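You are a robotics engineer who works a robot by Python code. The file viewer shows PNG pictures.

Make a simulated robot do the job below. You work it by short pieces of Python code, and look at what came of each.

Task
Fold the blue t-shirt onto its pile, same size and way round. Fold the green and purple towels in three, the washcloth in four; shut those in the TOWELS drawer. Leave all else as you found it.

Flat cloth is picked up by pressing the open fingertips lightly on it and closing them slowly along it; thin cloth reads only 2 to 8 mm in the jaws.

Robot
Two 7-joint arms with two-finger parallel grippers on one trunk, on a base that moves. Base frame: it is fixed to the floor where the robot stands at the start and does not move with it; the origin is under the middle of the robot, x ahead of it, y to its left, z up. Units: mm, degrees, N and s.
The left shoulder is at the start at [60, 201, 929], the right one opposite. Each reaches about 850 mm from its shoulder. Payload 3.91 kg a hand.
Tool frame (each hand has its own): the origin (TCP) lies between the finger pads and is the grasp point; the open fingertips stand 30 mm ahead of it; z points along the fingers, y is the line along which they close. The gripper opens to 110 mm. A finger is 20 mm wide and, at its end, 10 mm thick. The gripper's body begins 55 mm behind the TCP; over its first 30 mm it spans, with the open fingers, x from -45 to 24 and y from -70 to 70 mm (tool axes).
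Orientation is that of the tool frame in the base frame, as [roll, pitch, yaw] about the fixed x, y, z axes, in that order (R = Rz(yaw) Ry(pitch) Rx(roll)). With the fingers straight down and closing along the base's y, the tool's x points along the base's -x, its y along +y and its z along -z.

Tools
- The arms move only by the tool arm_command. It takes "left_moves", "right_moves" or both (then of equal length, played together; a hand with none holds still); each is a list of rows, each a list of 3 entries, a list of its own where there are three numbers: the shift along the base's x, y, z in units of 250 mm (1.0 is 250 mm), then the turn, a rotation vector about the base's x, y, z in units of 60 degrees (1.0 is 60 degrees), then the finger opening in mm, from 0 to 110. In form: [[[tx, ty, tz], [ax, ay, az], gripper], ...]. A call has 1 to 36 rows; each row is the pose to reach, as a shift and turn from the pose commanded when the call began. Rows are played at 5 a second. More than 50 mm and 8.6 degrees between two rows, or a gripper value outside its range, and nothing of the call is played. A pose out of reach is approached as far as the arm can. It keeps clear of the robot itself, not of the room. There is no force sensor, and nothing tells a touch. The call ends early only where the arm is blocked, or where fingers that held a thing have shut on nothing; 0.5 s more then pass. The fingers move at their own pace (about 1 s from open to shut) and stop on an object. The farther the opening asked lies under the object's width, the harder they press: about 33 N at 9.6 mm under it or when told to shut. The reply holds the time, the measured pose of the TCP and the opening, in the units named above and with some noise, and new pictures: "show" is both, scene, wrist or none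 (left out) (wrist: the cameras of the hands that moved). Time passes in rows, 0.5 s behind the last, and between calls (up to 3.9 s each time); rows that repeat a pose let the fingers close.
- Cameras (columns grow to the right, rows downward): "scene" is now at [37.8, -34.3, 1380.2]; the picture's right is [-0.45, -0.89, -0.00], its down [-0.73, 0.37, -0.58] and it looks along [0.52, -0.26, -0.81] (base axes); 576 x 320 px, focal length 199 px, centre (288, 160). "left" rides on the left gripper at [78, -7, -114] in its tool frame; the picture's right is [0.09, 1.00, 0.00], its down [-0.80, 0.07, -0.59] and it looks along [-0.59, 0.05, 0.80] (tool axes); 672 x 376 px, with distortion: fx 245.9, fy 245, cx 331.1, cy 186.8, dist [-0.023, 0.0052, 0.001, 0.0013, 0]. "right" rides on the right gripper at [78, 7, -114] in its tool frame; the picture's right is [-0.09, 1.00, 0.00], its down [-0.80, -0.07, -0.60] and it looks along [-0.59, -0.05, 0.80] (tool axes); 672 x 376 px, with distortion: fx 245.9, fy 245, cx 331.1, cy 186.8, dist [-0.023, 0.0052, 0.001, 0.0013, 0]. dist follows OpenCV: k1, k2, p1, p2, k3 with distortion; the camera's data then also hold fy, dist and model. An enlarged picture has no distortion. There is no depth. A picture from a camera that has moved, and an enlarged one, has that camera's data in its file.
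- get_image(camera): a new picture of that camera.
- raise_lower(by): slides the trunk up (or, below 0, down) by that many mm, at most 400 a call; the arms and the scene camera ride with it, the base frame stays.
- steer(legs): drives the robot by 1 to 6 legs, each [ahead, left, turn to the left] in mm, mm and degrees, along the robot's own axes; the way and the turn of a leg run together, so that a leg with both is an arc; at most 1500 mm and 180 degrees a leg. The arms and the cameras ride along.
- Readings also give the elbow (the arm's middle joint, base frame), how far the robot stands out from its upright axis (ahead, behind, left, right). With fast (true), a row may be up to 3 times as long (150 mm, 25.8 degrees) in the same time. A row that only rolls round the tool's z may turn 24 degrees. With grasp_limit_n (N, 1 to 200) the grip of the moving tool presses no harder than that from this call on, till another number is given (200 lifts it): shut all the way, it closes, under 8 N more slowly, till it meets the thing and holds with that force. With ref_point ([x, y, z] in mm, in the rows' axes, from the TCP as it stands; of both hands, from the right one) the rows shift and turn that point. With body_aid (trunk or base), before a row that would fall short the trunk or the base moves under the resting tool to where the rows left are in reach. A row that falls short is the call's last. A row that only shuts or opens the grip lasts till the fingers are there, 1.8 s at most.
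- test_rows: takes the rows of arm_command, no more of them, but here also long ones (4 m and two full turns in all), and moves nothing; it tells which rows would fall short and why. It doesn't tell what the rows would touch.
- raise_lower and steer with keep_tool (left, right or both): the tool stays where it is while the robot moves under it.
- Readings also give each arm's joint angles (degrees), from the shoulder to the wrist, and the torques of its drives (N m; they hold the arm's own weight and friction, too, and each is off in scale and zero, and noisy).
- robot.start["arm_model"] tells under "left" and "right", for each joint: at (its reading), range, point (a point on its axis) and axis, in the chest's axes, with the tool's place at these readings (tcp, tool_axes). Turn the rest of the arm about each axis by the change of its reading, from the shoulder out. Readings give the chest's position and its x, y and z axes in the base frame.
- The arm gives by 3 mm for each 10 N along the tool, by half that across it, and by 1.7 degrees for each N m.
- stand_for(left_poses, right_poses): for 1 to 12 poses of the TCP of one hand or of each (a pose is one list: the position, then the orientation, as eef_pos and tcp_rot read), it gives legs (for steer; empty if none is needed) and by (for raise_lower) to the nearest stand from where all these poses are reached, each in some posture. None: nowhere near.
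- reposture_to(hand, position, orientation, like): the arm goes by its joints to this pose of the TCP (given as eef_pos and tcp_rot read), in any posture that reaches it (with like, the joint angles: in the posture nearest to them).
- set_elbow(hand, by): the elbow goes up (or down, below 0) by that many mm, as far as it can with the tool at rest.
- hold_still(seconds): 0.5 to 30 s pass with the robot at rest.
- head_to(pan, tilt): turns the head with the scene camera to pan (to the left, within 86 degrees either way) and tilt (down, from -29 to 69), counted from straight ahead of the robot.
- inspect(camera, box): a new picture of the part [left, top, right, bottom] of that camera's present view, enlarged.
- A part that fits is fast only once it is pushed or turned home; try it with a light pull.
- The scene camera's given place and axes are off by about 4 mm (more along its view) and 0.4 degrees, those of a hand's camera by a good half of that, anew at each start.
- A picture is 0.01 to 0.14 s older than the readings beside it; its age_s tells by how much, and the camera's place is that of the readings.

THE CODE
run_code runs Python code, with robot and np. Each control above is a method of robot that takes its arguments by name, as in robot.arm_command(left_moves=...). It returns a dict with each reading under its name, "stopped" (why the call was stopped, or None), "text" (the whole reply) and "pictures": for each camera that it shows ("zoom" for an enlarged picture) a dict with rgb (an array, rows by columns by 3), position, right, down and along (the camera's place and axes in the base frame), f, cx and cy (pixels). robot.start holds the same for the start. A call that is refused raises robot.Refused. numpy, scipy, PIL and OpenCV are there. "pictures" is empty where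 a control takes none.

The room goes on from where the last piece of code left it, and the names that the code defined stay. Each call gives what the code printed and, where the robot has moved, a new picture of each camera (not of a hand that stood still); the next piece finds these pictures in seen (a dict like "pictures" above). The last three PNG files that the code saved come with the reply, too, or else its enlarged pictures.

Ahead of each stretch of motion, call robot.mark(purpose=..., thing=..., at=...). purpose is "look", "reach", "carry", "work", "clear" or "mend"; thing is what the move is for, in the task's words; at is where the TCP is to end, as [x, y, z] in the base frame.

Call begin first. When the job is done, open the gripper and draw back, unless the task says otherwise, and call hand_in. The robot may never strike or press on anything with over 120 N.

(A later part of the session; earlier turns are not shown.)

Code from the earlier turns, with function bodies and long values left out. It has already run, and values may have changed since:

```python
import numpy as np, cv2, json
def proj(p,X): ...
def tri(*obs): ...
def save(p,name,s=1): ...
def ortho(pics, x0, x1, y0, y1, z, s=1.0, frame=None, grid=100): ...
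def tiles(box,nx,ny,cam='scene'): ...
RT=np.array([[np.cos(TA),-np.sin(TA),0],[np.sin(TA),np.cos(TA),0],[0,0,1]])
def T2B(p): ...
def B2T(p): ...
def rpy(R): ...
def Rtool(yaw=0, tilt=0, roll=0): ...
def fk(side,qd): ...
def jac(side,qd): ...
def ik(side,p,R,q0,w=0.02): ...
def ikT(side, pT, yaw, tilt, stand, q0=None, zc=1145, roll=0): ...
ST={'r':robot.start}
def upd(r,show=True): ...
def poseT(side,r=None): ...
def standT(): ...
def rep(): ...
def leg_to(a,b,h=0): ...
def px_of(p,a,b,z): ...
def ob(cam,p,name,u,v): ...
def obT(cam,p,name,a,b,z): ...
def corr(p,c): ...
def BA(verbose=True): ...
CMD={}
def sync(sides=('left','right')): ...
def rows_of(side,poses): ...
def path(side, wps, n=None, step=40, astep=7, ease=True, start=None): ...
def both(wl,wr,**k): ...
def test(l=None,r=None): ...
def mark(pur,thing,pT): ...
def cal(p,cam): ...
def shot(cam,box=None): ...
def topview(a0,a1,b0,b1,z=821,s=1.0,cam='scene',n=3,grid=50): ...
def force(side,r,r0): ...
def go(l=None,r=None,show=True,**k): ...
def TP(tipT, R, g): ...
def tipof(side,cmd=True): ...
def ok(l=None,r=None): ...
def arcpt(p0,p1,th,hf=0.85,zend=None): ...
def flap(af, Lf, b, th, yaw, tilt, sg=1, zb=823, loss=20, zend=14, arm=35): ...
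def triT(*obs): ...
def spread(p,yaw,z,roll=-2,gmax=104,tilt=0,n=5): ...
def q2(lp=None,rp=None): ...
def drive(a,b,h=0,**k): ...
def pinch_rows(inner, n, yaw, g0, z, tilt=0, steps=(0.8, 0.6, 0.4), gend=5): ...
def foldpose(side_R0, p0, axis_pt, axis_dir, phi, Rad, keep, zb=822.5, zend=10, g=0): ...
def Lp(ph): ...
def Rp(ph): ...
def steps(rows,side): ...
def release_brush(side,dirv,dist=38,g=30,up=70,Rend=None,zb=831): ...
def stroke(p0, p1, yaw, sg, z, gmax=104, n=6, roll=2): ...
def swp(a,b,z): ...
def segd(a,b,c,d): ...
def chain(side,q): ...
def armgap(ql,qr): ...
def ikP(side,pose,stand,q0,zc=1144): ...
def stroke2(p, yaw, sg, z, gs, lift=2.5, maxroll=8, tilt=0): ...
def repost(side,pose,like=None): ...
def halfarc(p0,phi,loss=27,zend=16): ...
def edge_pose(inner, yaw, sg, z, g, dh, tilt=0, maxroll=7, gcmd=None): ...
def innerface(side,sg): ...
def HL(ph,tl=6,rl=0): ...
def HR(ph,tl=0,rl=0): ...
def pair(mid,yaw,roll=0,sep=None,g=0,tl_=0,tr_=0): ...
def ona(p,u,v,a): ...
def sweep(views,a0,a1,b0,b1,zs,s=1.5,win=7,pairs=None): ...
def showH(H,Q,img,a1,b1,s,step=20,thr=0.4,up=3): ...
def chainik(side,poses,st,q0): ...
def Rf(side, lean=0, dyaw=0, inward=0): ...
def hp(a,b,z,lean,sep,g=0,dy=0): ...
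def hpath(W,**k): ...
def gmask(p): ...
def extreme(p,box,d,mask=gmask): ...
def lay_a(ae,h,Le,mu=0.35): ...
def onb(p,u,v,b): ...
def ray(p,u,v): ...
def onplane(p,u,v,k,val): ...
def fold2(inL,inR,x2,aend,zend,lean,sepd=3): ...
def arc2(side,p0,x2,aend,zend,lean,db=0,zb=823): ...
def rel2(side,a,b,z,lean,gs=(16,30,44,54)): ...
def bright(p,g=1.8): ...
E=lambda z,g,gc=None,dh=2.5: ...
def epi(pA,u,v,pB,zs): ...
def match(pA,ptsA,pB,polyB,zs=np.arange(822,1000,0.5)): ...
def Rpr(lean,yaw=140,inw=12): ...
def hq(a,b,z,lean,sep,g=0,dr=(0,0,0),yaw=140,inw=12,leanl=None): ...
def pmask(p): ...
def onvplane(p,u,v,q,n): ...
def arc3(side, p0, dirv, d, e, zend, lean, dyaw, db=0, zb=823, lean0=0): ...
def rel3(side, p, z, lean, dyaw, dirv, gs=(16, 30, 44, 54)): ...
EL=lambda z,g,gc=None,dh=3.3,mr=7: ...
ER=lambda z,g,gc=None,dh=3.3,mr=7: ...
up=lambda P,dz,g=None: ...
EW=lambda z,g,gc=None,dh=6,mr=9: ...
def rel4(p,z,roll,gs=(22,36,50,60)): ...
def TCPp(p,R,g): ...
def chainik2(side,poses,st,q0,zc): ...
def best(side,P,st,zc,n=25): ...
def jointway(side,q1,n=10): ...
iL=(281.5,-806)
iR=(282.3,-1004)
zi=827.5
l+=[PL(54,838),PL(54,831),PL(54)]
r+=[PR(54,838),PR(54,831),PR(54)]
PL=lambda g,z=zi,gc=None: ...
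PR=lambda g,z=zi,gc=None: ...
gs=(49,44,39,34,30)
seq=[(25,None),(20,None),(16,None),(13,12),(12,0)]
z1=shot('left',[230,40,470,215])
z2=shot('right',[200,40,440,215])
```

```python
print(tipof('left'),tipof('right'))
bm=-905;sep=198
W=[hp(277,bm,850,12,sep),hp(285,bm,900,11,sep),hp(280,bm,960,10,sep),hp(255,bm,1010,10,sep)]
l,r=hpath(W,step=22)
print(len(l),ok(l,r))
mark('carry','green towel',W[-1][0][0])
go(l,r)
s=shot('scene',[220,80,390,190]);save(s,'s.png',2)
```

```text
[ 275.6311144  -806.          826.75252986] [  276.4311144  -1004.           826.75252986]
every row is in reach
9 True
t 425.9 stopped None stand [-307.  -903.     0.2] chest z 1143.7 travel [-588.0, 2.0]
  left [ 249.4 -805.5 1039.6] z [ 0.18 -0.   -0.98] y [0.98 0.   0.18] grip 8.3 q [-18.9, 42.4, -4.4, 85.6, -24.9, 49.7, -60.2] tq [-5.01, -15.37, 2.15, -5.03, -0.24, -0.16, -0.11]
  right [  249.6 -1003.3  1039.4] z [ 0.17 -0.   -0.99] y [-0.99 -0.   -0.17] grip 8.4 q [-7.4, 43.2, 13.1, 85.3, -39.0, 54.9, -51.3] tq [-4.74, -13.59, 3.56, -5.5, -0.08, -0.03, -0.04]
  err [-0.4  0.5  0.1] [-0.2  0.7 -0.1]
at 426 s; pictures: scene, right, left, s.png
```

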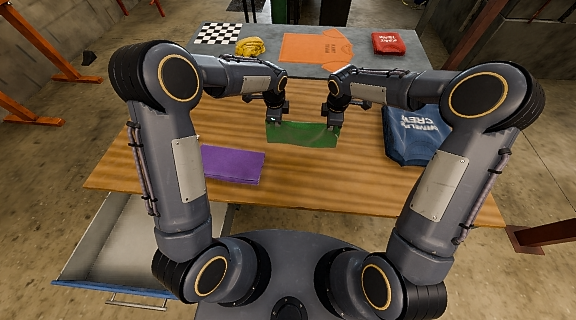

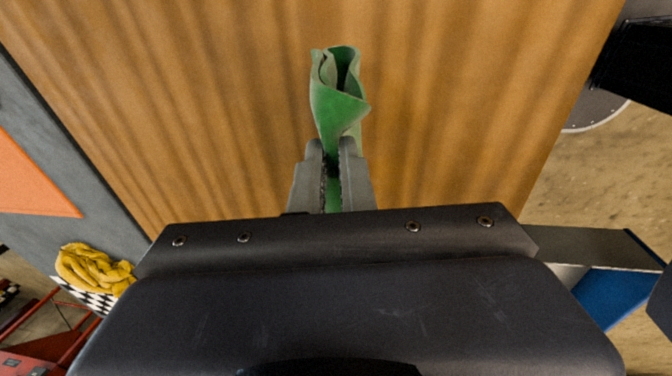

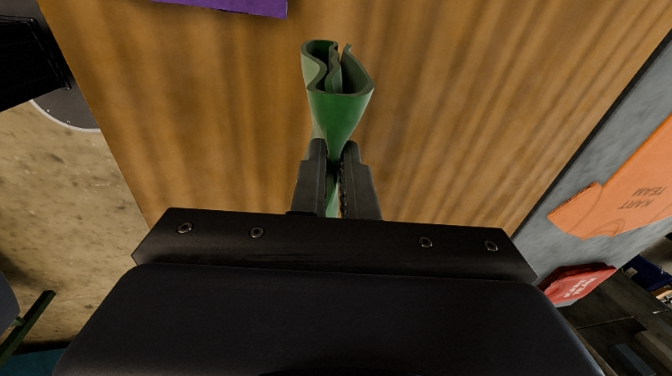

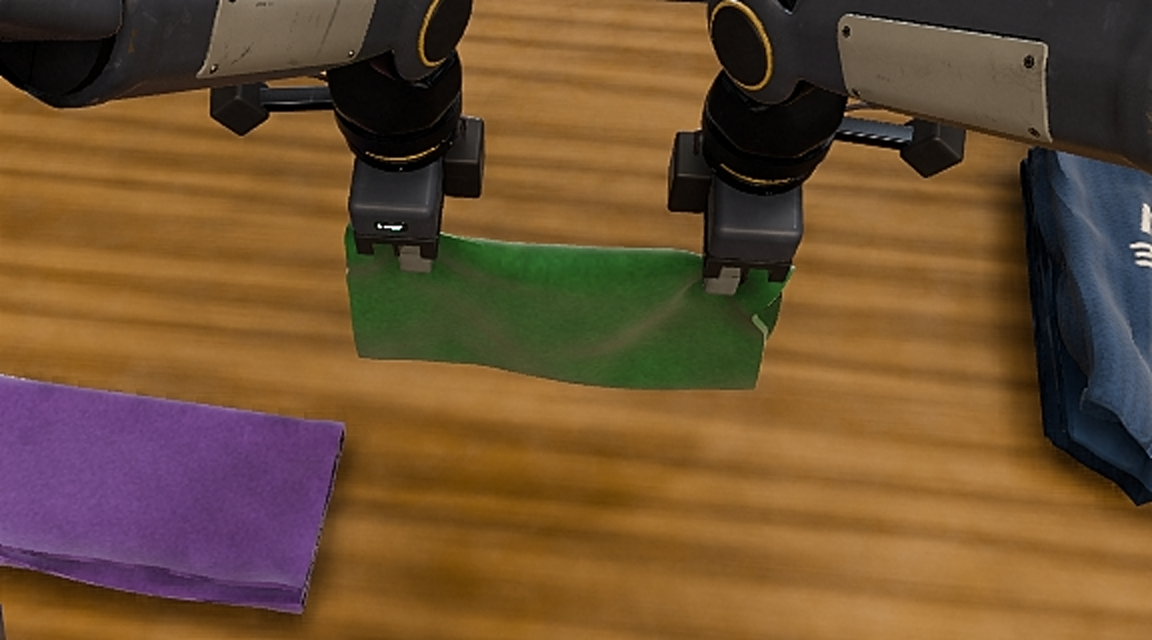

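```python
z1=shot('left',[260,25,420,150]);save(z1,'z1.png',1)
z2=shot('right',[260,25,420,150]);save(z2,'z2.png',1)
st=(-580,-415,0)
for w in (hp(-25,-415,850,12,198),hp(-25,-415,810,15,198),hp(-80,-415,740,20,198),hp(-160,-415,672,25,198),hp(-150,-415,672,45,198),hp(-100,-415,672,45,198)):
    print([ikP(s,P,st,ST['r'][s+'_joint angles']) for s,P in zip(('left','right'),w)])
```

```text
[(array([-17.04709719,  60.37676554, -11.05427609,  89.0424878 , -28.98506689,  26.00808471, -54.30737492]), np.float64(0.006394791667875915)), (array([ -7.64835674,  59.68409485,   2.36193653,  89.12329569, -49.3264041 ,  31.36319901, -40.57408676]), np.float64(0.008987956545595317))]
[(array([-19.37268957,  66.12250937, -16.36764527,  89.91726062, -28.35066633,  16.34363795, -52.01649779]), np.float64(0.01052383437572704)), (array([-11.93007821,  64.73996095,  -6.04657648,  89.98678067, -51.54987891,  20.91406657, -34.81273294]), np.float64(0.017388250340585925))]
[(array([-28.94824559,  78.37780412, -28.1876483 , 100.09913499, -11.35606267,  -7.9943232 , -56.70966764]), np.float64(0.018928609709597314)), (array([  13.87020174,   76.1834579 ,   22.59505777,  100.16658598, -119.02506092,   41.55194933,   11.07036868]), np.float64(0.040465544426685915))]
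[(array([-32.01638614,  93.30166342, -26.45848479, 107.98039503,   6.77871875, -32.09538143, -64.46645075]), np.float64(0.022729353002012197)), (array([-32.68812012,  93.73770605, -27.26852709, 108.00661604,   5.39304335, -32.14574307, -62.2569743 ]), np.float64(0.026462484414240893))]
[(array([-33.44605001, 104.42334837, -23.82629607, 108.02342819,  22.24666895, -59.87503927, -69.35399572]), np.float64(0.02570110457964502)), (array([-28.95275056, 102.70304241, -21.24665474, 108.04123677,  21.32774576, -61.82438492, -74.38990369]), np.float64(0.027637028378981302))]
[(array([-29.94598802, 101.27114347, -26.09553383, 101.54990857,  19.25810007, -52.39028453, -72.36345995]), np.float64(0.02420137186777188)), (array([-26.47557168,  99.772566  , -23.55943794, 101.56813518,  18.84730299, -53.76150108, -76.72698481]), np.float64(0.026705485546146837))]
at 429 s; pictures: z1.png, z2.png
```

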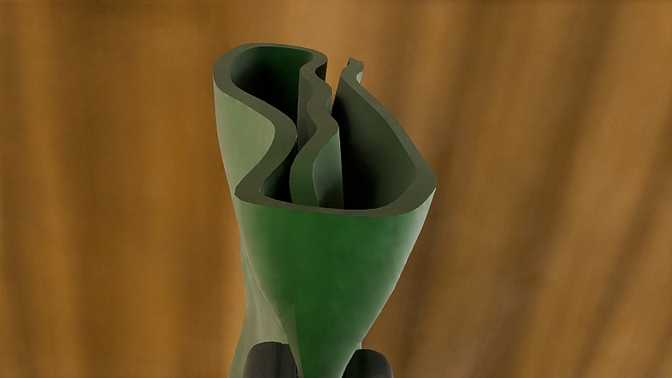

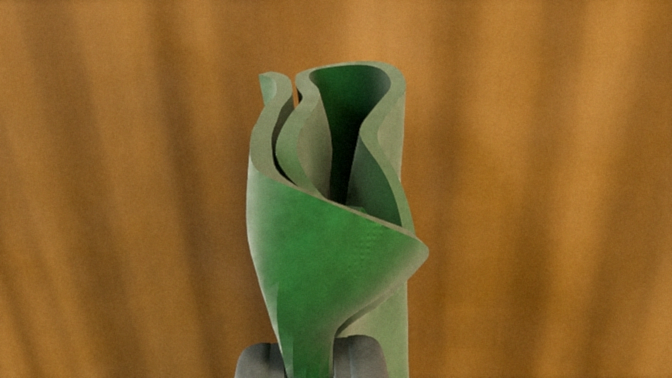

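```python
mark('carry','green towel',(-55,-286,1040))
drive(-610,-383,0)
print(tipof('left'),tipof('right'))
s=shot('scene',[160,70,460,240]);save(s,'s.png',2)
```

```text
t 432.6 stopped None stand [-606.7 -381.8    0.3] chest z 1143.7 travel [-588.0, 2.0]
  left [ -51.1 -283.2 1039.2] z [ 0.17 -0.   -0.98] y [0.98 0.01 0.17] grip 8.3 q [-18.9, 42.6, -4.4, 85.3, -24.9, 50.0, -60.2] tq [-5.01, -15.96, 1.19, -4.69, -0.44, -0.13, -0.06]
  right [ -50.5 -481.5 1039. ] z [ 0.17 -0.   -0.99] y [-0.99 -0.   -0.17] grip 8.4 q [-7.3, 43.2, 13.1, 85.3, -39.0, 54.9, -51.4] tq [-5.06, -14.43, 3.61, -4.96, -0.12, -0.18, 0.04]
[ -45.88381763 -283.21054781 1009.65581241] [ -45.42002775 -481.59219775 1009.43794315]
at 433 s; pictures: scene, right, left, s.png
```

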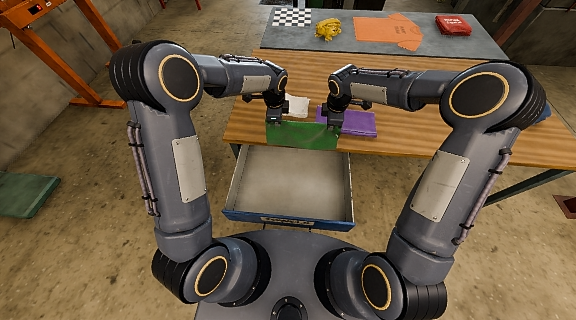

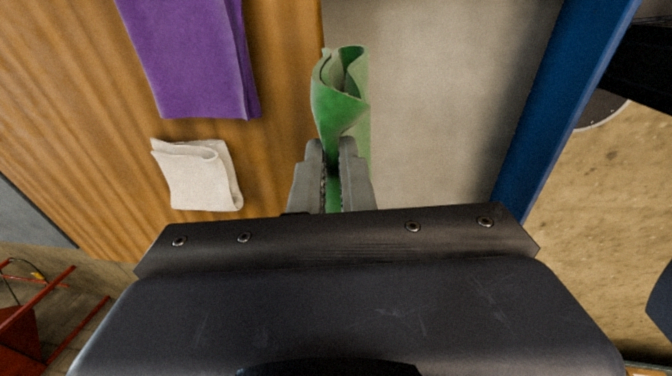

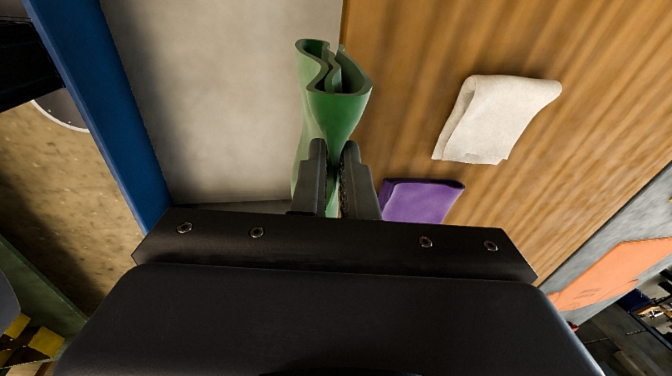

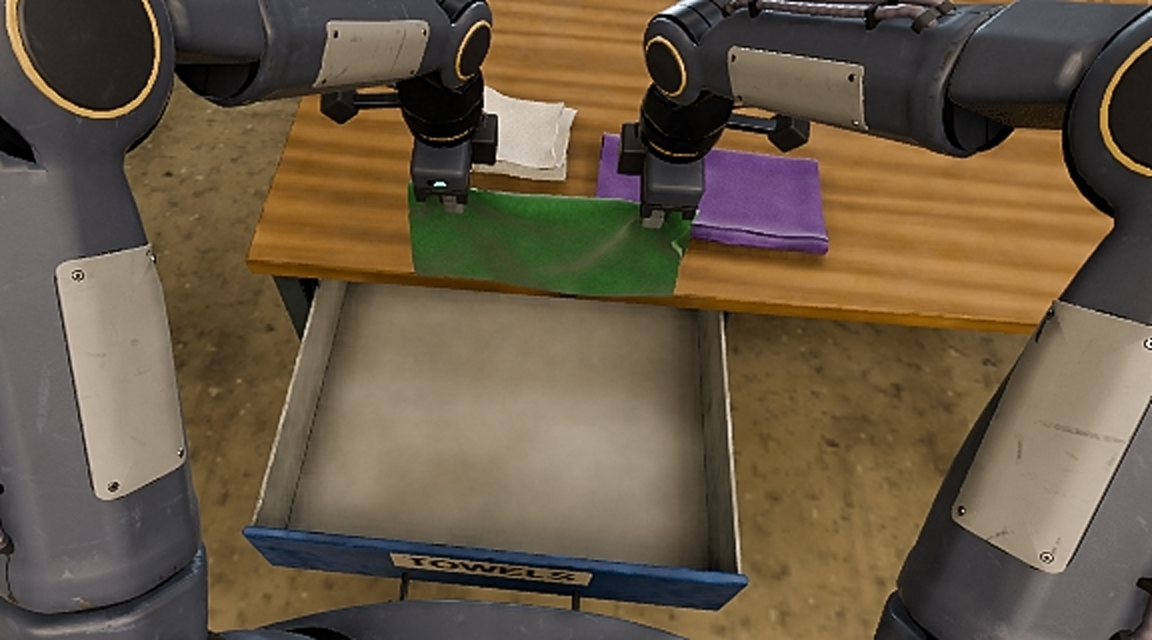

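```python
print(s['rgb'].shape)
for u,v in ((322,282),(254,527),(722,315),(738,575)): print('top',onplane(s,u/2,v/2,2,772).round(1))
for u,v,b in ((347,283,-83),(287,528,-83),(699,310,-610),(708,568,-610)): print('floor',onplane(s,u/2,v/2,1,b).round(1),onplane(s,u/2,v/2,2,663).round(1))
for u,v in ((414,275),(480,280),(560,293),(675,293)): print('end',onplane(s,u/2,v/2,0,-60).round(1))
for u,v in ((250,260),(900,307),(900,322)): print('edge',onplane(s,u/2,v/2,2,820).round(1))
l_=shot('left');r_=shot('right')
zl=shot('left',[130,140,400,260]);save(zl,'zl.png',2)
print(onplane(l_,312,40,1,-235).round(1),onplane(l_,345,47,1,-235).round(1),onplane(r_,350,46,1,-530).round(1),onplane(r_,315,50,1,-530).round(1))
print('table edge',onplane(l_,343,0,2,820).round(1),onplane(r_,321,0,2,820).round(1))
```

```text
(320, 576, 3)
top [  3.4 -82.8 772. ]
top [-333.8  -81.6  772. ]
top [   1.9 -614.7  772. ]
top [-333.2 -612.6  772. ]
floor [ 78.2 -83.  666.6] [ 80.7 -81.8 663. ]
floor [-299.7  -83.   660.3] [-300.5  -83.8  663. ]
floor [  75.  -610.   674.4] [  82.9 -612.9  663. ]
floor [-295.7 -610.   655.6] [-297.8 -608.2  663. ]
end [ -60.  -230.   892.6]
end [ -60.  -306.7  893. ]
end [ -60.  -399.4  879.9]
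end [ -60.  -527.5  897.6]
edge [ -4.4   0.5 820. ]
edge [   2.  -819.4  820. ]
edge [ -20.5 -815.4  820. ]
[ -42.  -235.   843.7] [ -13.3 -235.   881.2] [ -47. -530.  886.] [ -14.7 -530.   896. ]
table edge [  -6.7 -196.   820. ] [  -9.2 -569.9  820. ]
at 435 s; pictures: zl.png
```

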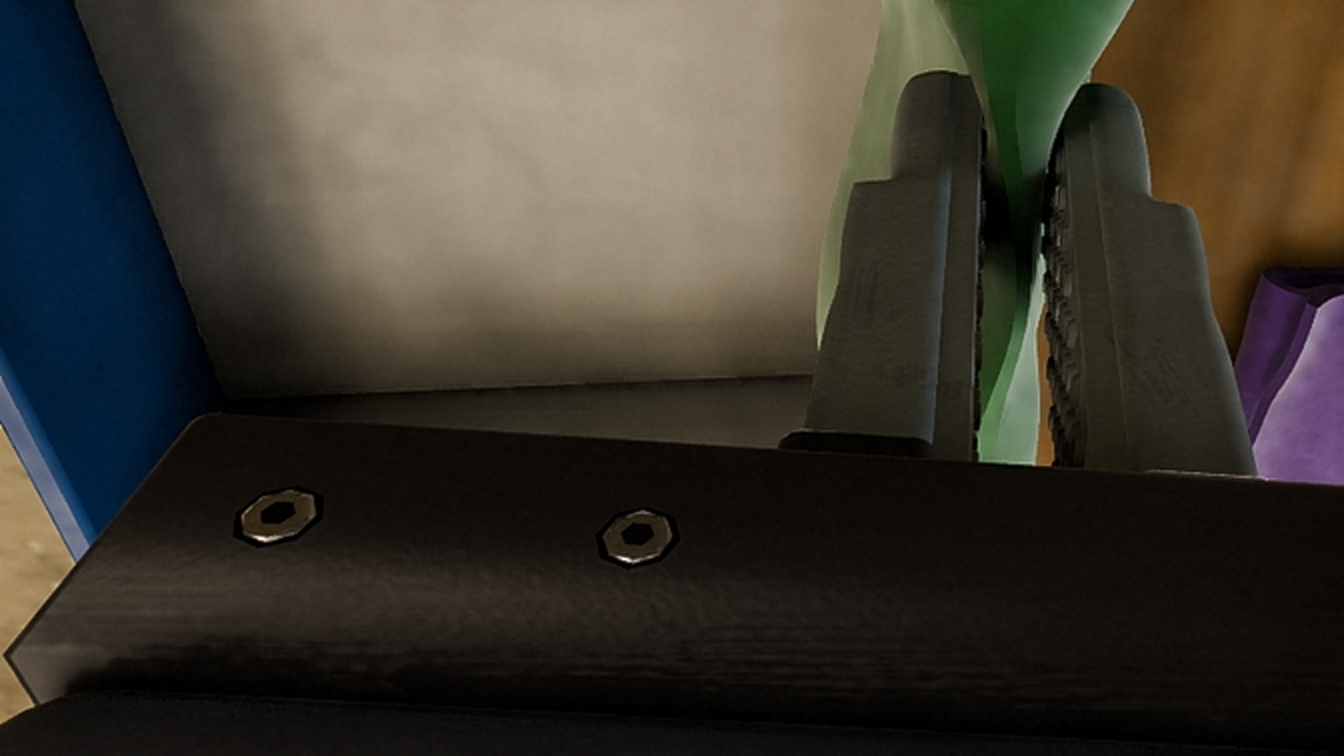

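```python
for u,v in ((220,398),(500,386),(815,373)): print(onplane(zl,u/2,v/2,1,-610).round(1),onplane(zl,u/2,v/2,2,663).round(1))
for u,v in ((75,0),(150,205),(220,398)): print('front',onplane(zl,u/2,v/2,2,663).round(1))
print('panel top',onplane(zl,0,350/2,2,780).round(1),onplane(zl,95/2,540/2,2,780).round(1))
bm=-383
W=[hp(-52,bm,900,12,sep),hp(-52,bm,815,13,sep),hp(-62,bm,785,15,sep),hp(-92,bm,748,19,sep),hp(-128,bm,715,24,sep),hp(-160,bm,690,28,sep),hp(-178,bm,680,30,sep)]
l,r=hpath(W,step=25);print(len(l),ok(l,r))
for w in W:
    P=w[0];Rt=RT.T@P[1];t=P[0]+30*Rt[:,2];print(t.round(),(t-85*Rt[:,2]+70*Rt[:,1]).round(),(t-115*Rt[:,2]+70*Rt[:,1]).round())
```

```text
[-333.4 -610.   663.9] [-333.8 -610.7  663. ]
[-208.3 -610.   663.9] [-208.5 -610.7  663. ]
[ -54.2 -610.   664.2] [ -54.2 -611.   663. ]
front [-330.5 -412.3  663. ]
front [-331.9 -503.2  663. ]
front [-333.8 -610.7  663. ]
panel top [-333.5 -488.2  780. ] [-334.5 -581.8  780. ]
every row is in reach
16 True
[ -52. -284.  900.] [  -1. -284.  998.] [  -7. -284. 1027.]
[ -52. -284.  815.] [  -3. -284.  914.] [ -10. -284.  943.]
[ -62. -284.  785.] [ -16. -284.  885.] [ -24. -284.  914.]
[ -92. -284.  748.] [ -53. -284.  851.] [ -63. -284.  880.]
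[-128. -284.  715.] [ -99. -284.  821.] [-111. -284.  849.]
[-160. -284.  690.] [-138. -284.  798.] [-152. -284.  824.]
[-178. -284.  680.] [-160. -284.  789.] [-175. -284.  815.]
at 435 s; pictures: scene
```

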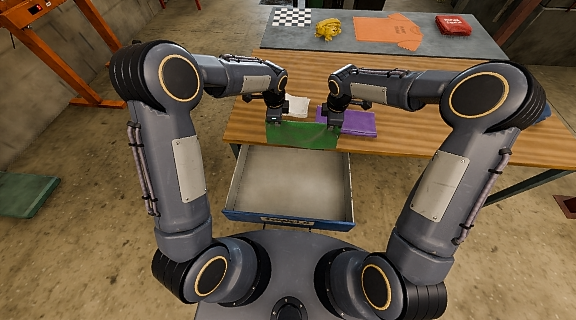

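```python
W=[hp(-52,bm,900,12,sep),hp(-52,bm,815,13,sep),hp(-64,bm,785,15,sep),hp(-94,bm,750,19,sep),hp(-122,bm,722,23,sep)]
l,r=hpath(W,step=24)
mark('carry','green towel',W[-1][0][0])
go(l,r)
s=shot('scene',[210,110,380,230]);save(s,'s.png',2)
```

```text
t 440.0 stopped None stand [-606.7 -381.7    0.2] chest z 1142.8 travel [-588.0, 2.0]
  left [-135.4 -283.9  749.7] z [ 0.39  0.   -0.92] y [0.92 0.   0.39] grip 8.0 q [-18.3, 77.1, -14.6, 104.0, 30.2, -21.1, -107.3] tq [-6.26, -17.6, 0.43, -0.59, -0.26, -0.59, -0.06]
  right [-134.  -481.2  749.7] z [ 0.39 -0.   -0.92] y [-0.92  0.   -0.39] grip 8.3 q [-44.5, 92.5, -44.7, 104.2, -36.7, -24.4, -11.5] tq [-3.98, -14.27, -3.1, -0.09, 0.17, 0.03, 0.0]
  err [-1.7  0.1  0.1] [-0.2  0.8  0.1]
at 440 s; pictures: scene, right, left, s.png
```

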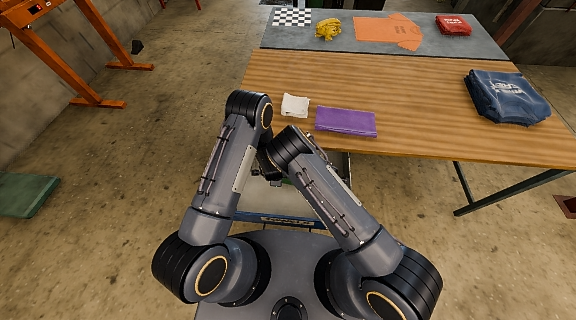

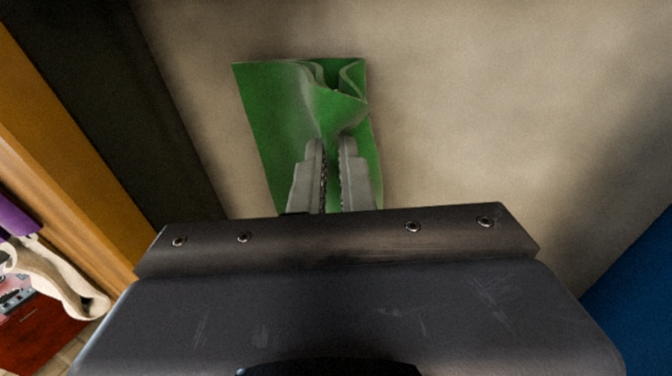

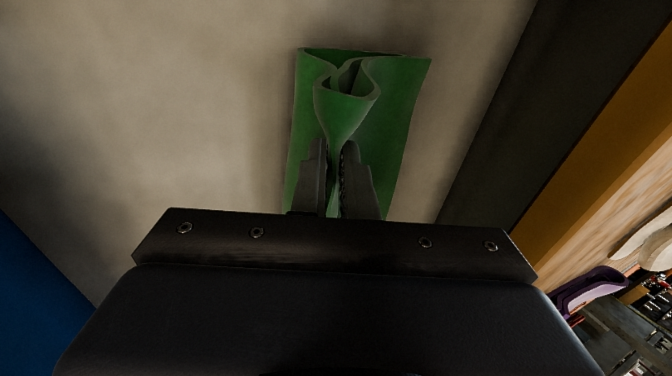

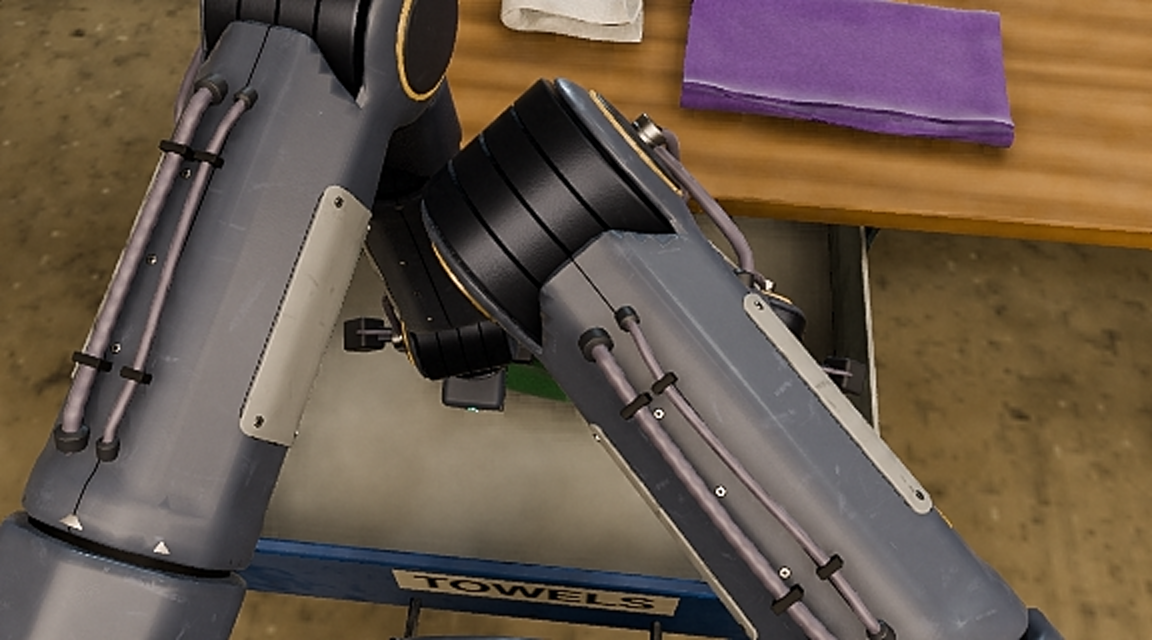

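```python
r=ST['r']
print([k for k in r.keys()])
for sd in ('left','right'): print(B2T(r[sd+'_elbow']).round() if sd+'_elbow' in r else None)
l_=shot('left');r_=shot('right')
print(onplane(l_,431,59,2,672).round(1),onplane(l_,400,218,2,672).round(1),onplane(l_,297,48,2,672).round(1),onplane(r_,232,63,2,672).round(1),onplane(r_,272,215,2,672).round(1),onplane(r_,366,58,2,672).round(1))
z1=shot('left',[260,25,460,180]);save(z1,'z1.png',1)
z2=shot('right',[210,25,410,180]);save(z2,'z2.png',1)
```

```text
['stopped', 'text', 'time', 'left_eef_pos', 'left_tcp_rot', 'left_grip_width', 'left_joint angles', 'left_joint torques', 'left_elbow', 'right_eef_pos', 'right_tcp_rot', 'right_grip_width', 'right_joint angles', 'right_joint torques', 'right_elbow', "left joints allow a turn about the tool's z of", "right joints allow a turn about the tool's z of", 'trunk travel left (down, up)', 'robot x, y, heading', 'stands out', 'chest position', 'chest axes', 'head pan, tilt', 'pictures']
[-234. -251. 1249.]
[-305. -356. 1211.]
[ -11.3 -233.9  672. ] [  16.8 -432.9  672. ] [-131.2 -229.5  672. ] [ -11.5 -530.2  672. ] [  -2.5 -345.6  672. ] [-132.5 -530.7  672. ]
at 440 s; pictures: z1.png, z2.png
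```

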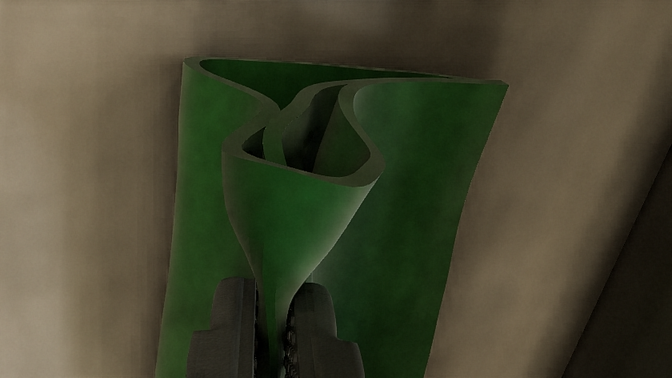

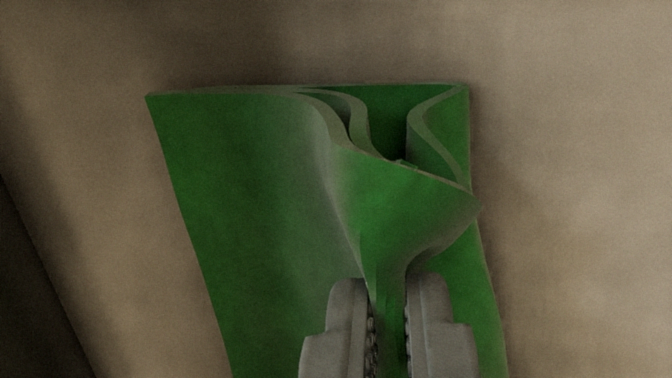

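```python
W=[hp(-142,bm,700,26,sep),hp(-158,bm,683,28,sep)]
l,r=hpath(W,step=14);print(len(l),ok(l,r))
mark('carry','green towel',W[-1][0][0])
go(l,r)
for sd in ('left','right'): print(B2T(ST['r'][sd+'_elbow']).round())
z1=shot('left',[240,25,480,210]);save(z1,'z1.png',1)
z2=shot('right',[190,25,430,210]);save(z2,'z2.png',1)
```

```text
every row is in reach
4 True
t 441.7 stopped None stand [-606.7 -381.7    0.3] chest z 1144.2 travel [-588.0, 2.0]
  left [-172.9 -283.6  709.7] z [ 0.47  0.   -0.88] y [ 0.88 -0.    0.47] grip 8.0 q [-11.0, 85.0, -8.0, 106.7, 24.5, -39.3, -106.2] tq [-4.56, -15.9, 1.28, 0.59, -0.11, -0.63, -0.07]
  right [-173.6 -481.4  710.5] z [ 0.47  0.   -0.88] y [-0.88  0.   -0.47] grip 8.4 q [-52.9, 107.5, -45.9, 107.3, -16.8, -35.6, -14.3] tq [-3.73, -12.47, -3.86, 1.58, 0.36, -0.16, -0.05]
  err [-0.8  0.4  0.2] [-1.5  0.6  1. ]
[-216. -230. 1194.]
[-352. -307. 1137.]
at 442 s; pictures: scene, right, left, z1.png, z2.png
```

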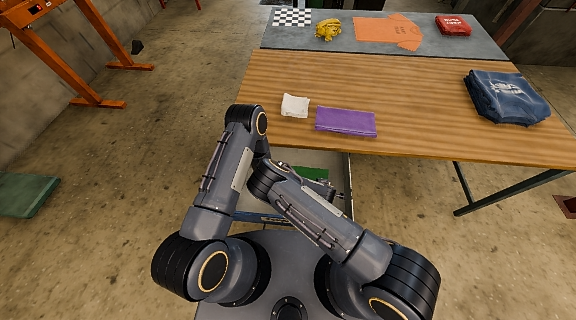

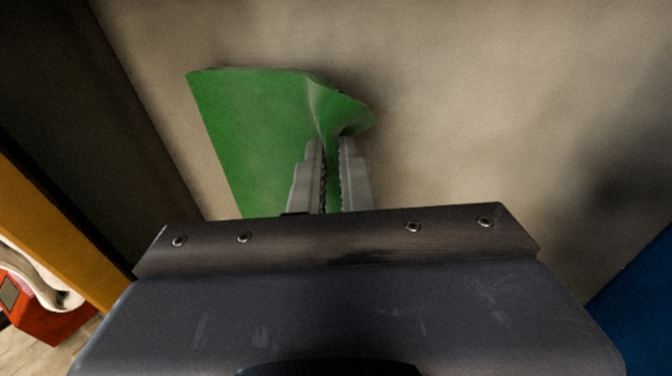

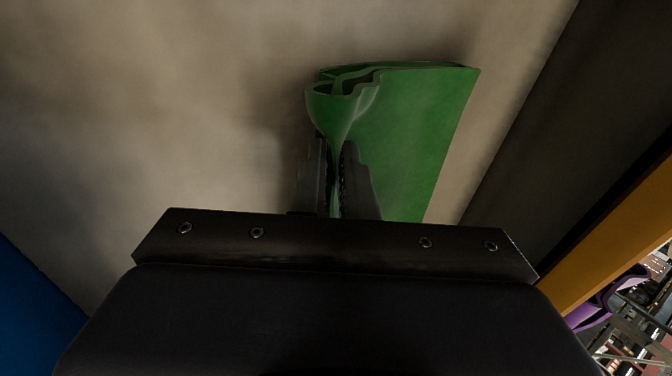

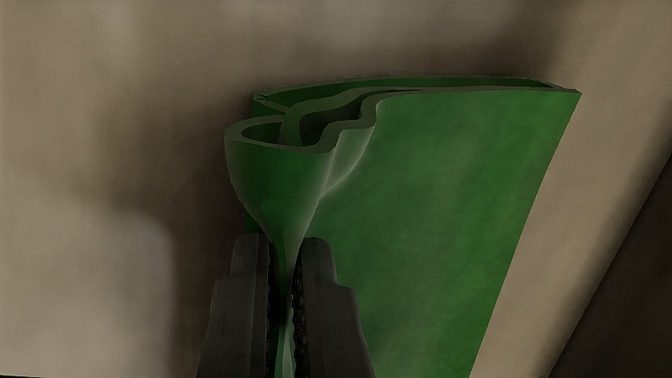

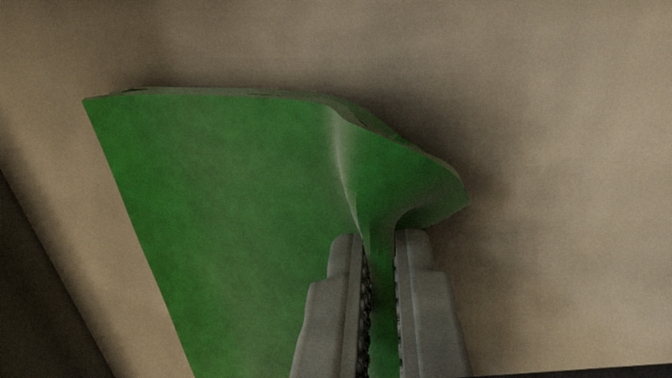

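```python
l_=shot('left');r_=shot('right')
print('far',onplane(l_,480,69,2,676).round(1),onplane(l_,422,221,2,676).round(1),onplane(r_,186,73,2,676).round(1),onplane(r_,242,216,2,676).round(1))
print('fold far L',onplane(z1,545,80,2,670).round(1),'R',onplane(z2,112,92,2,670).round(1))
print('bottom near L',onplane(z1,253,95,2,667).round(1),'apex L',onplane(z1,226,135,1,-238).round(1),'apex R',onplane(z2,469,203,1,-526).round(1))
s=shot('scene',[200,110,380,240]);save(s,'s.png',2)
print(robot.start['arm_model']['right'].keys() if isinstance(robot.start['arm_model']['right'],dict) else type(robot.start['arm_model']['right']))
```

```text
far [ -21.5 -235.   676. ] [ -13.9 -410.4  676. ] [ -23.6 -529.4  676. ] [ -19.3 -366.1  676. ]
fold far L [ -36.3 -232.2  670. ] R [ -33.4 -530.8  670. ]
bottom near L [-162.1 -236.2  667. ] apex L [-184.  -238.   698.1] apex R [-205.1 -526.   728.4]
dict_keys(['at', 'range', 'point', 'axis', 'slides', 'tcp', 'tool_axes'])
at 442 s; pictures: s.png
```

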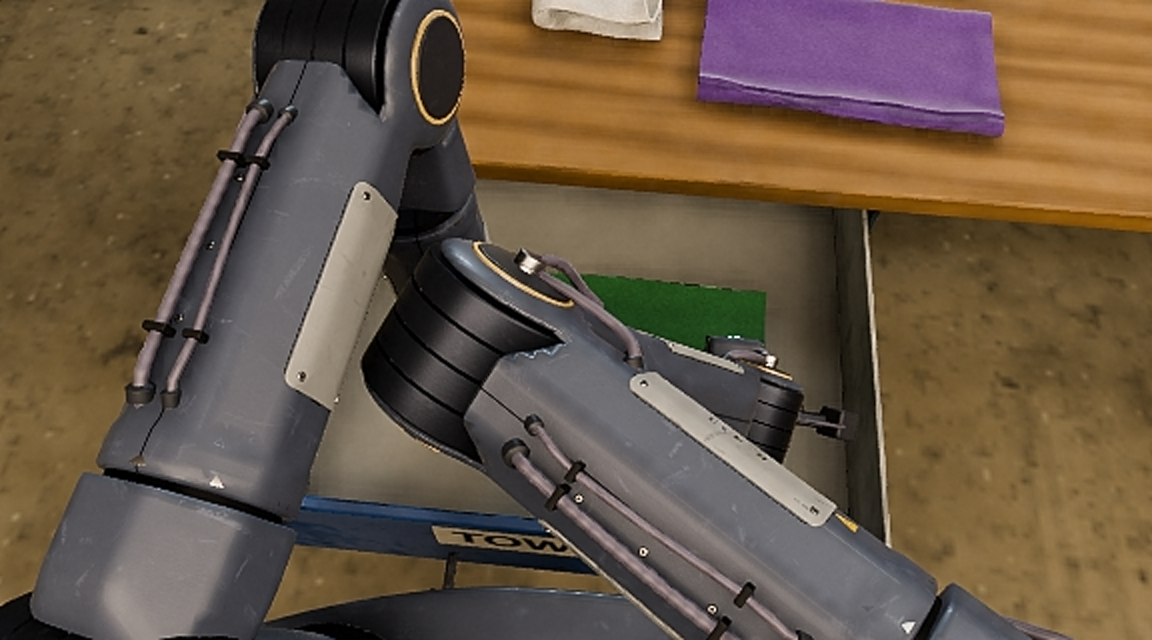

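```python
mark('carry','green towel',CMD['right'][0])
res=robot.set_elbow(hand='right',by=52);ST['r']=res
print([ln for ln in res['text'].split('\n') if ln.split(':')[0] not in robot.start and 'joints allow' not in ln])
rep()
for sd in ('left','right'): print(B2T(ST['r'][sd+'_elbow']).round(),(poseT(sd)[0]-CMD[sd][0]).round(1))
```

```text
[]
t 442.9 stopped None stand [-606.8 -381.7    0.3] chest z 1143.0 travel [-588.0, 2.0]
  left [-173.4 -283.4  709.9] z [ 0.47  0.   -0.88] y [ 0.88 -0.    0.47] grip 8.0 q [-11.1, 84.7, -8.0, 107.0, 24.5, -39.3, -106.2] tq [-5.62, -15.81, 1.42, 0.97, -0.01, -0.55, -0.05]
  right [-173.6 -481.6  710.5] z [ 0.47  0.   -0.88] y [-0.88  0.   -0.47] grip 8.4 q [-38.8, 95.6, -33.7, 107.5, -0.5, -32.5, -49.4] tq [-4.09, -13.49, -1.85, 0.89, 0.12, -0.27, -0.01]
[-216. -229. 1195.] [-1.3  0.6  0.4]
[-284. -373. 1185.] [-1.5  0.4  1. ]
at 443 s; pictures: scene
```

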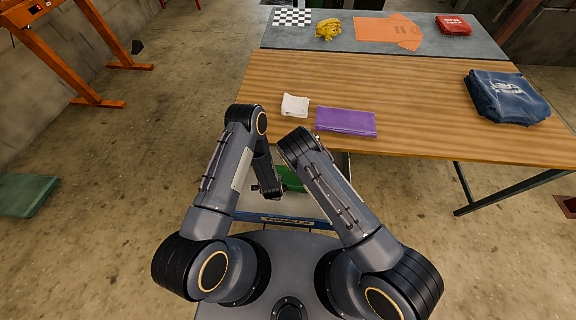

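```python
W=[hp(-159,bm,677,30,sep),hp(-148,bm,675,31,sep),hp(-136,bm,675,32,sep)]
mark('carry','green towel',W[-1][0][0])
go([w[0] for w in W],[w[1] for w in W])
z1=shot('left',[240,25,500,225]);save(z1,'z1.png',1)
z2=shot('right',[170,25,430,225]);save(z2,'z2.png',1)
```

```text
t 444.1 stopped None stand [-606.8 -381.7    0.3] chest z 1143.1 travel [-588.0, 2.0]
  left [-152.6 -283.4  701.8] z [ 0.53 -0.   -0.85] y [ 0.85 -0.    0.53] grip 8.0 q [-10.2, 87.0, -8.4, 103.4, 22.2, -42.0, -105.0] tq [-4.75, -15.59, 1.18, 0.3, -0.15, -0.7, -0.09]
  right [-153.2 -481.3  702.3] z [ 0.53  0.   -0.85] y [-0.85 -0.   -0.53] grip 8.5 q [-38.9, 98.9, -35.3, 103.9, 2.3, -34.4, -49.4] tq [-3.36, -12.77, -2.25, 0.06, 0.13, -0.13, -0.01]
  err [-0.7  0.6  1.4] [-1.3  0.7  1.9]
at 444 s; pictures: scene, right, left, z1.png, z2.png
```

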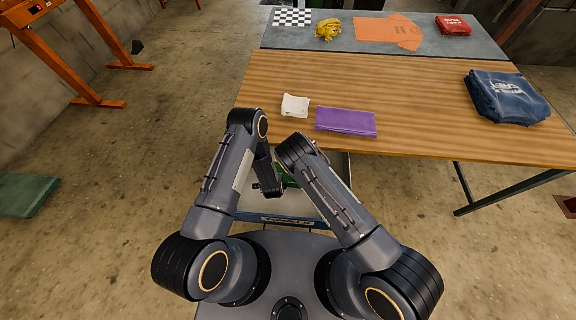

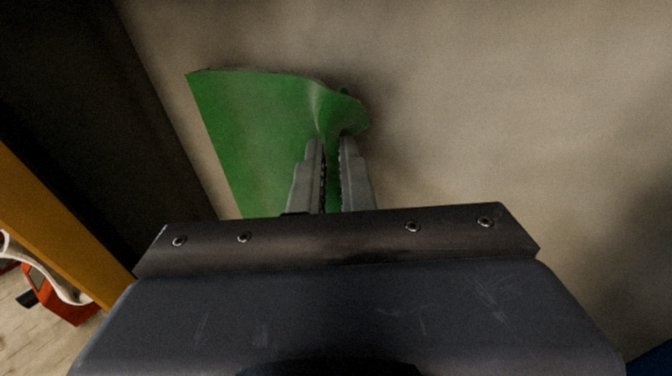

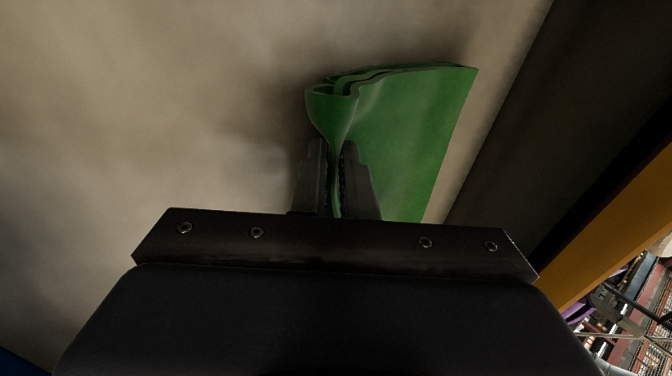

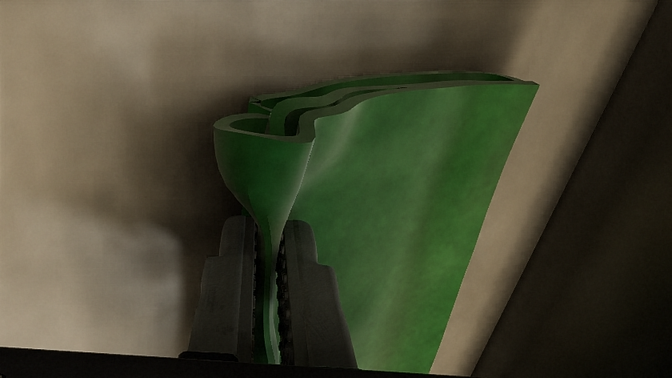

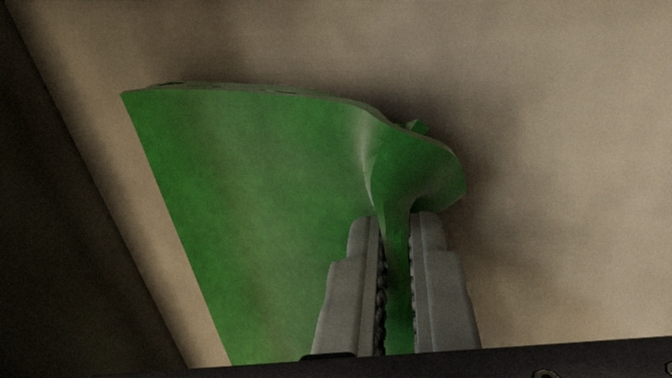

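```python
l_=shot('left');r_=shot('right')
print('far',onplane(l_,477,68,2,676).round(1),onplane(r_,186,75,2,676).round(1))
W=[hp(a,bm,677,32,sep) for a in (-124,-112,-100)]
mark('carry','green towel',W[-1][0][0])
go([w[0] for w in W],[w[1] for w in W])
z1=shot('left',[240,25,500,225]);save(z1,'z1.png',1)
z2=shot('right',[170,25,430,225]);save(z2,'z2.png',1)
```

```text
far [   1.2 -234.9  676. ] [   4.1 -527.   676. ]
t 445.0 stopped None stand [-606.7 -381.7    0.3] chest z 1143.6 travel [-588.0, 2.0]
  left [-116.2 -283.5  703.7] z [ 0.53 -0.   -0.85] y [ 0.85 -0.    0.53] grip 8.0 q [-10.2, 86.1, -9.3, 97.6, 24.3, -35.4, -108.1] tq [-5.22, -17.05, 0.9, 0.04, -0.18, -0.79, -0.02]
  right [-116.6 -481.9  703.7] z [ 0.53  0.   -0.85] y [-0.85  0.   -0.53] grip 8.5 q [-35.6, 97.1, -36.4, 98.1, -1.3, -29.0, -49.7] tq [-4.15, -13.71, -2.4, -0.11, 0.18, -0.28, -0.02]
  err [-0.3  0.5  1.3] [-0.7  0.1  1.3]
at 445 s; pictures: scene, right, left, z1.png, z2.png
```

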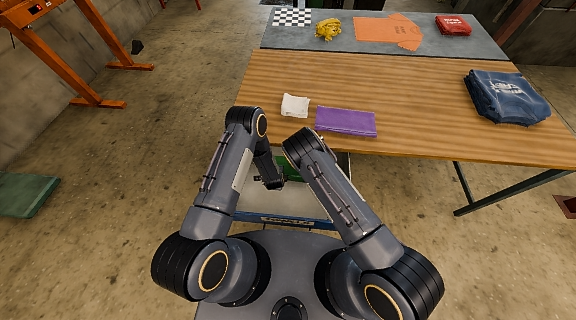

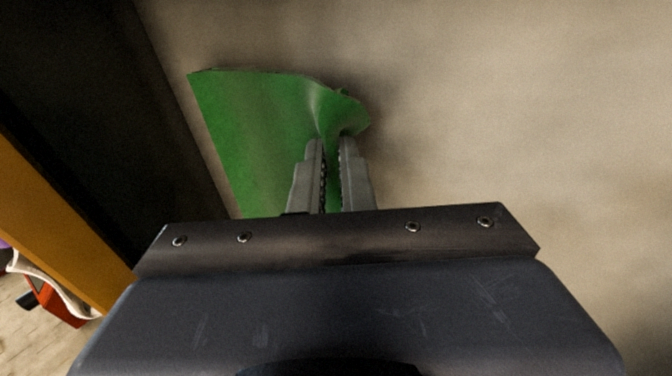

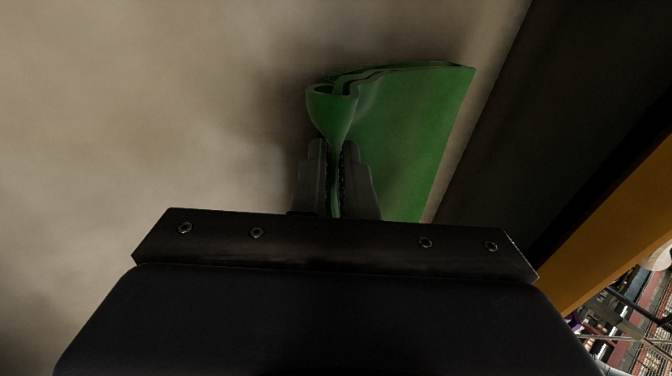

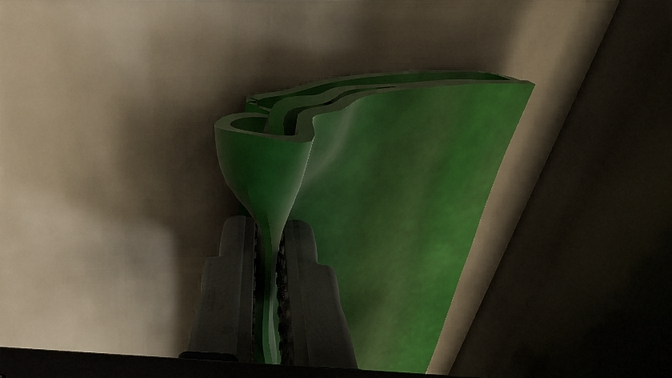

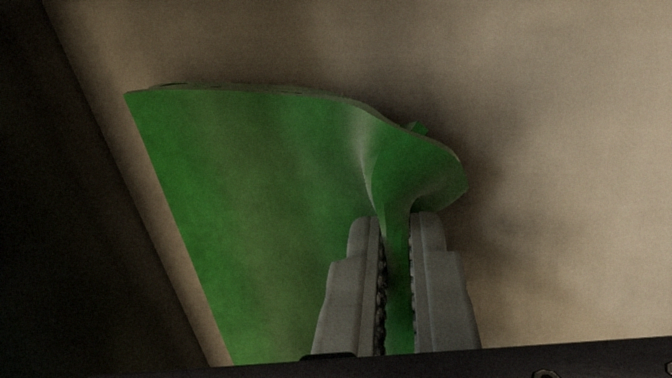

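```python
def rel5(side,b,a,z,lean,g0,sgn=1,dyaw=0):
    # sgn=+1: cloth lies toward +a, hand draws toward -a; the lower finger stays while the upper opens
    R=Rf(side,lean,dyaw);Rt=RT.T@R;y=Rt[:,1]*np.sign(Rt[0,1])*sgn   # toward the upper finger
    low=np.array([a,b,z])-y*g0/2;d=-sgn*np.array([np.cos(np.radians(dyaw)),np.sin(np.radians(dyaw)),0])
    rows=[TP(low+y*g/2+[0,0,dz],R,g) for g,dz in ((20,1),(34,2),(46,2),(52,2))];g=52
    for da,dz in ((12,2),(28,3),(44,10),(56,30),(62,62)):
        rows.append(TP(low+y*g/2+d*da+[0,0,dz],R,g))
    return rows
l=rel5('left',bm+sep/2,-100,678,32,8);r=rel5('right',bm-sep/2,-100,678,32,8)
print(ok(l,r))
mark('clear','green towel',l[-1][0])
go(l,r)
for sd in ('left','right'): print(B2T(ST['r'][sd+'_elbow']).round())
z1=shot('left',[240,25,500,225]);save(z1,'z1.png',1)
z2=shot('right',[170,25,430,225]);save(z2,'z2.png',1)
```

```text
every row is in reach
True
t 447.4 stopped None stand [-606.7 -381.7    0.3] chest z 1143.5 travel [-588.0, 2.0]
  left [-160.1 -283.1  777.3] z [ 0.53 -0.   -0.85] y [ 0.85 -0.    0.53] grip 51.9 q [-14.4, 74.5, -7.8, 114.7, 26.1, -40.8, -106.7] tq [-5.12, -14.31, 1.48, 0.21, -0.27, -0.77, -0.04]
  right [-159.8 -481.5  777.4] z [ 0.53  0.   -0.85] y [-0.85 -0.   -0.53] grip 52.4 q [-43.2, 86.3, -36.4, 114.9, -1.6, -32.7, -49.6] tq [-4.12, -12.55, -2.14, 0.02, 0.33, -0.56, 0.0]
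  err [-0.9  0.9  0.2] [-0.5  0.5  0.3]
[-232. -225. 1256.]
[-301. -373. 1243.]
at 447 s; pictures: scene, right, left, z1.png, z2.png
```

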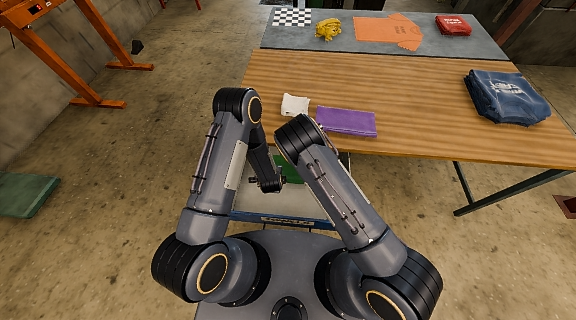

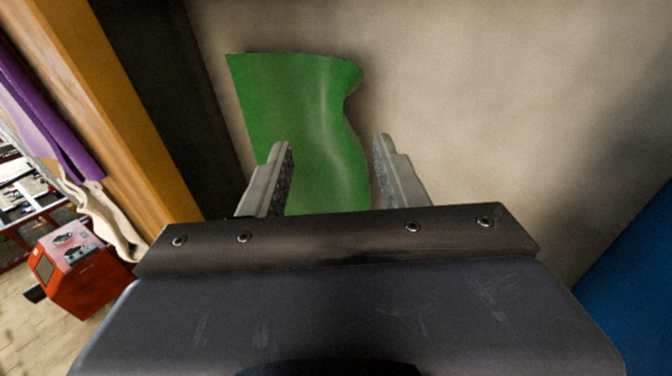

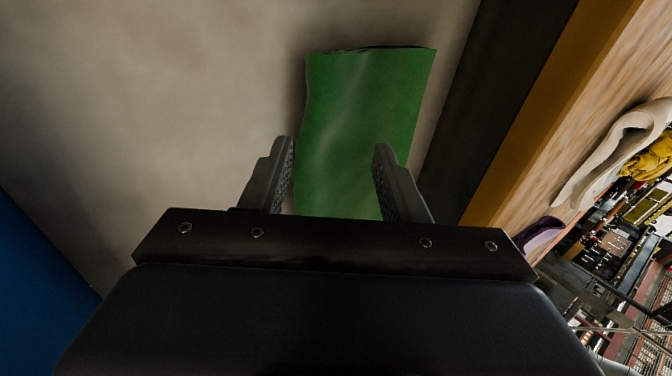

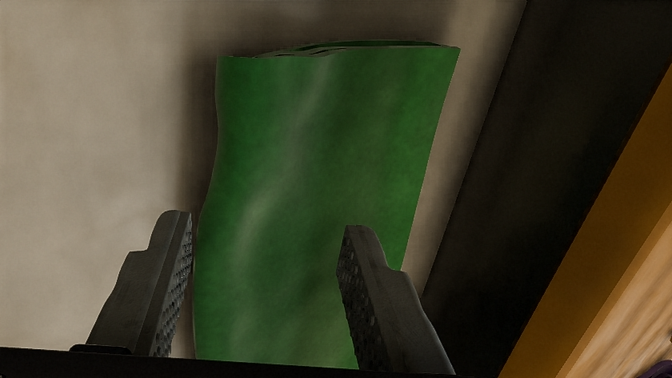

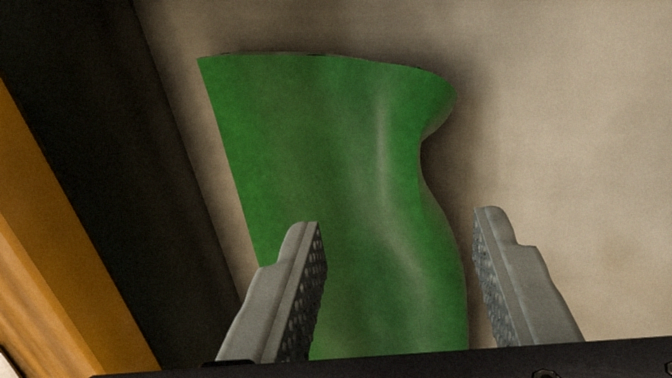

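```python
a_=topview(-200,100,-600,-180,z=675,s=1.6,cam='left');save(bright(a_,1.5) if False else a_,'a.png',1)
b_=topview(-200,100,-600,-180,z=675,s=1.6,cam='right');save(b_,'b.png',1)
z2=shot('right',[290,35,400,170]);save(bright(z2,0.7),'z2.png',2)
```

```text
at 447 s; pictures: a.png, b.png, z2.png
```

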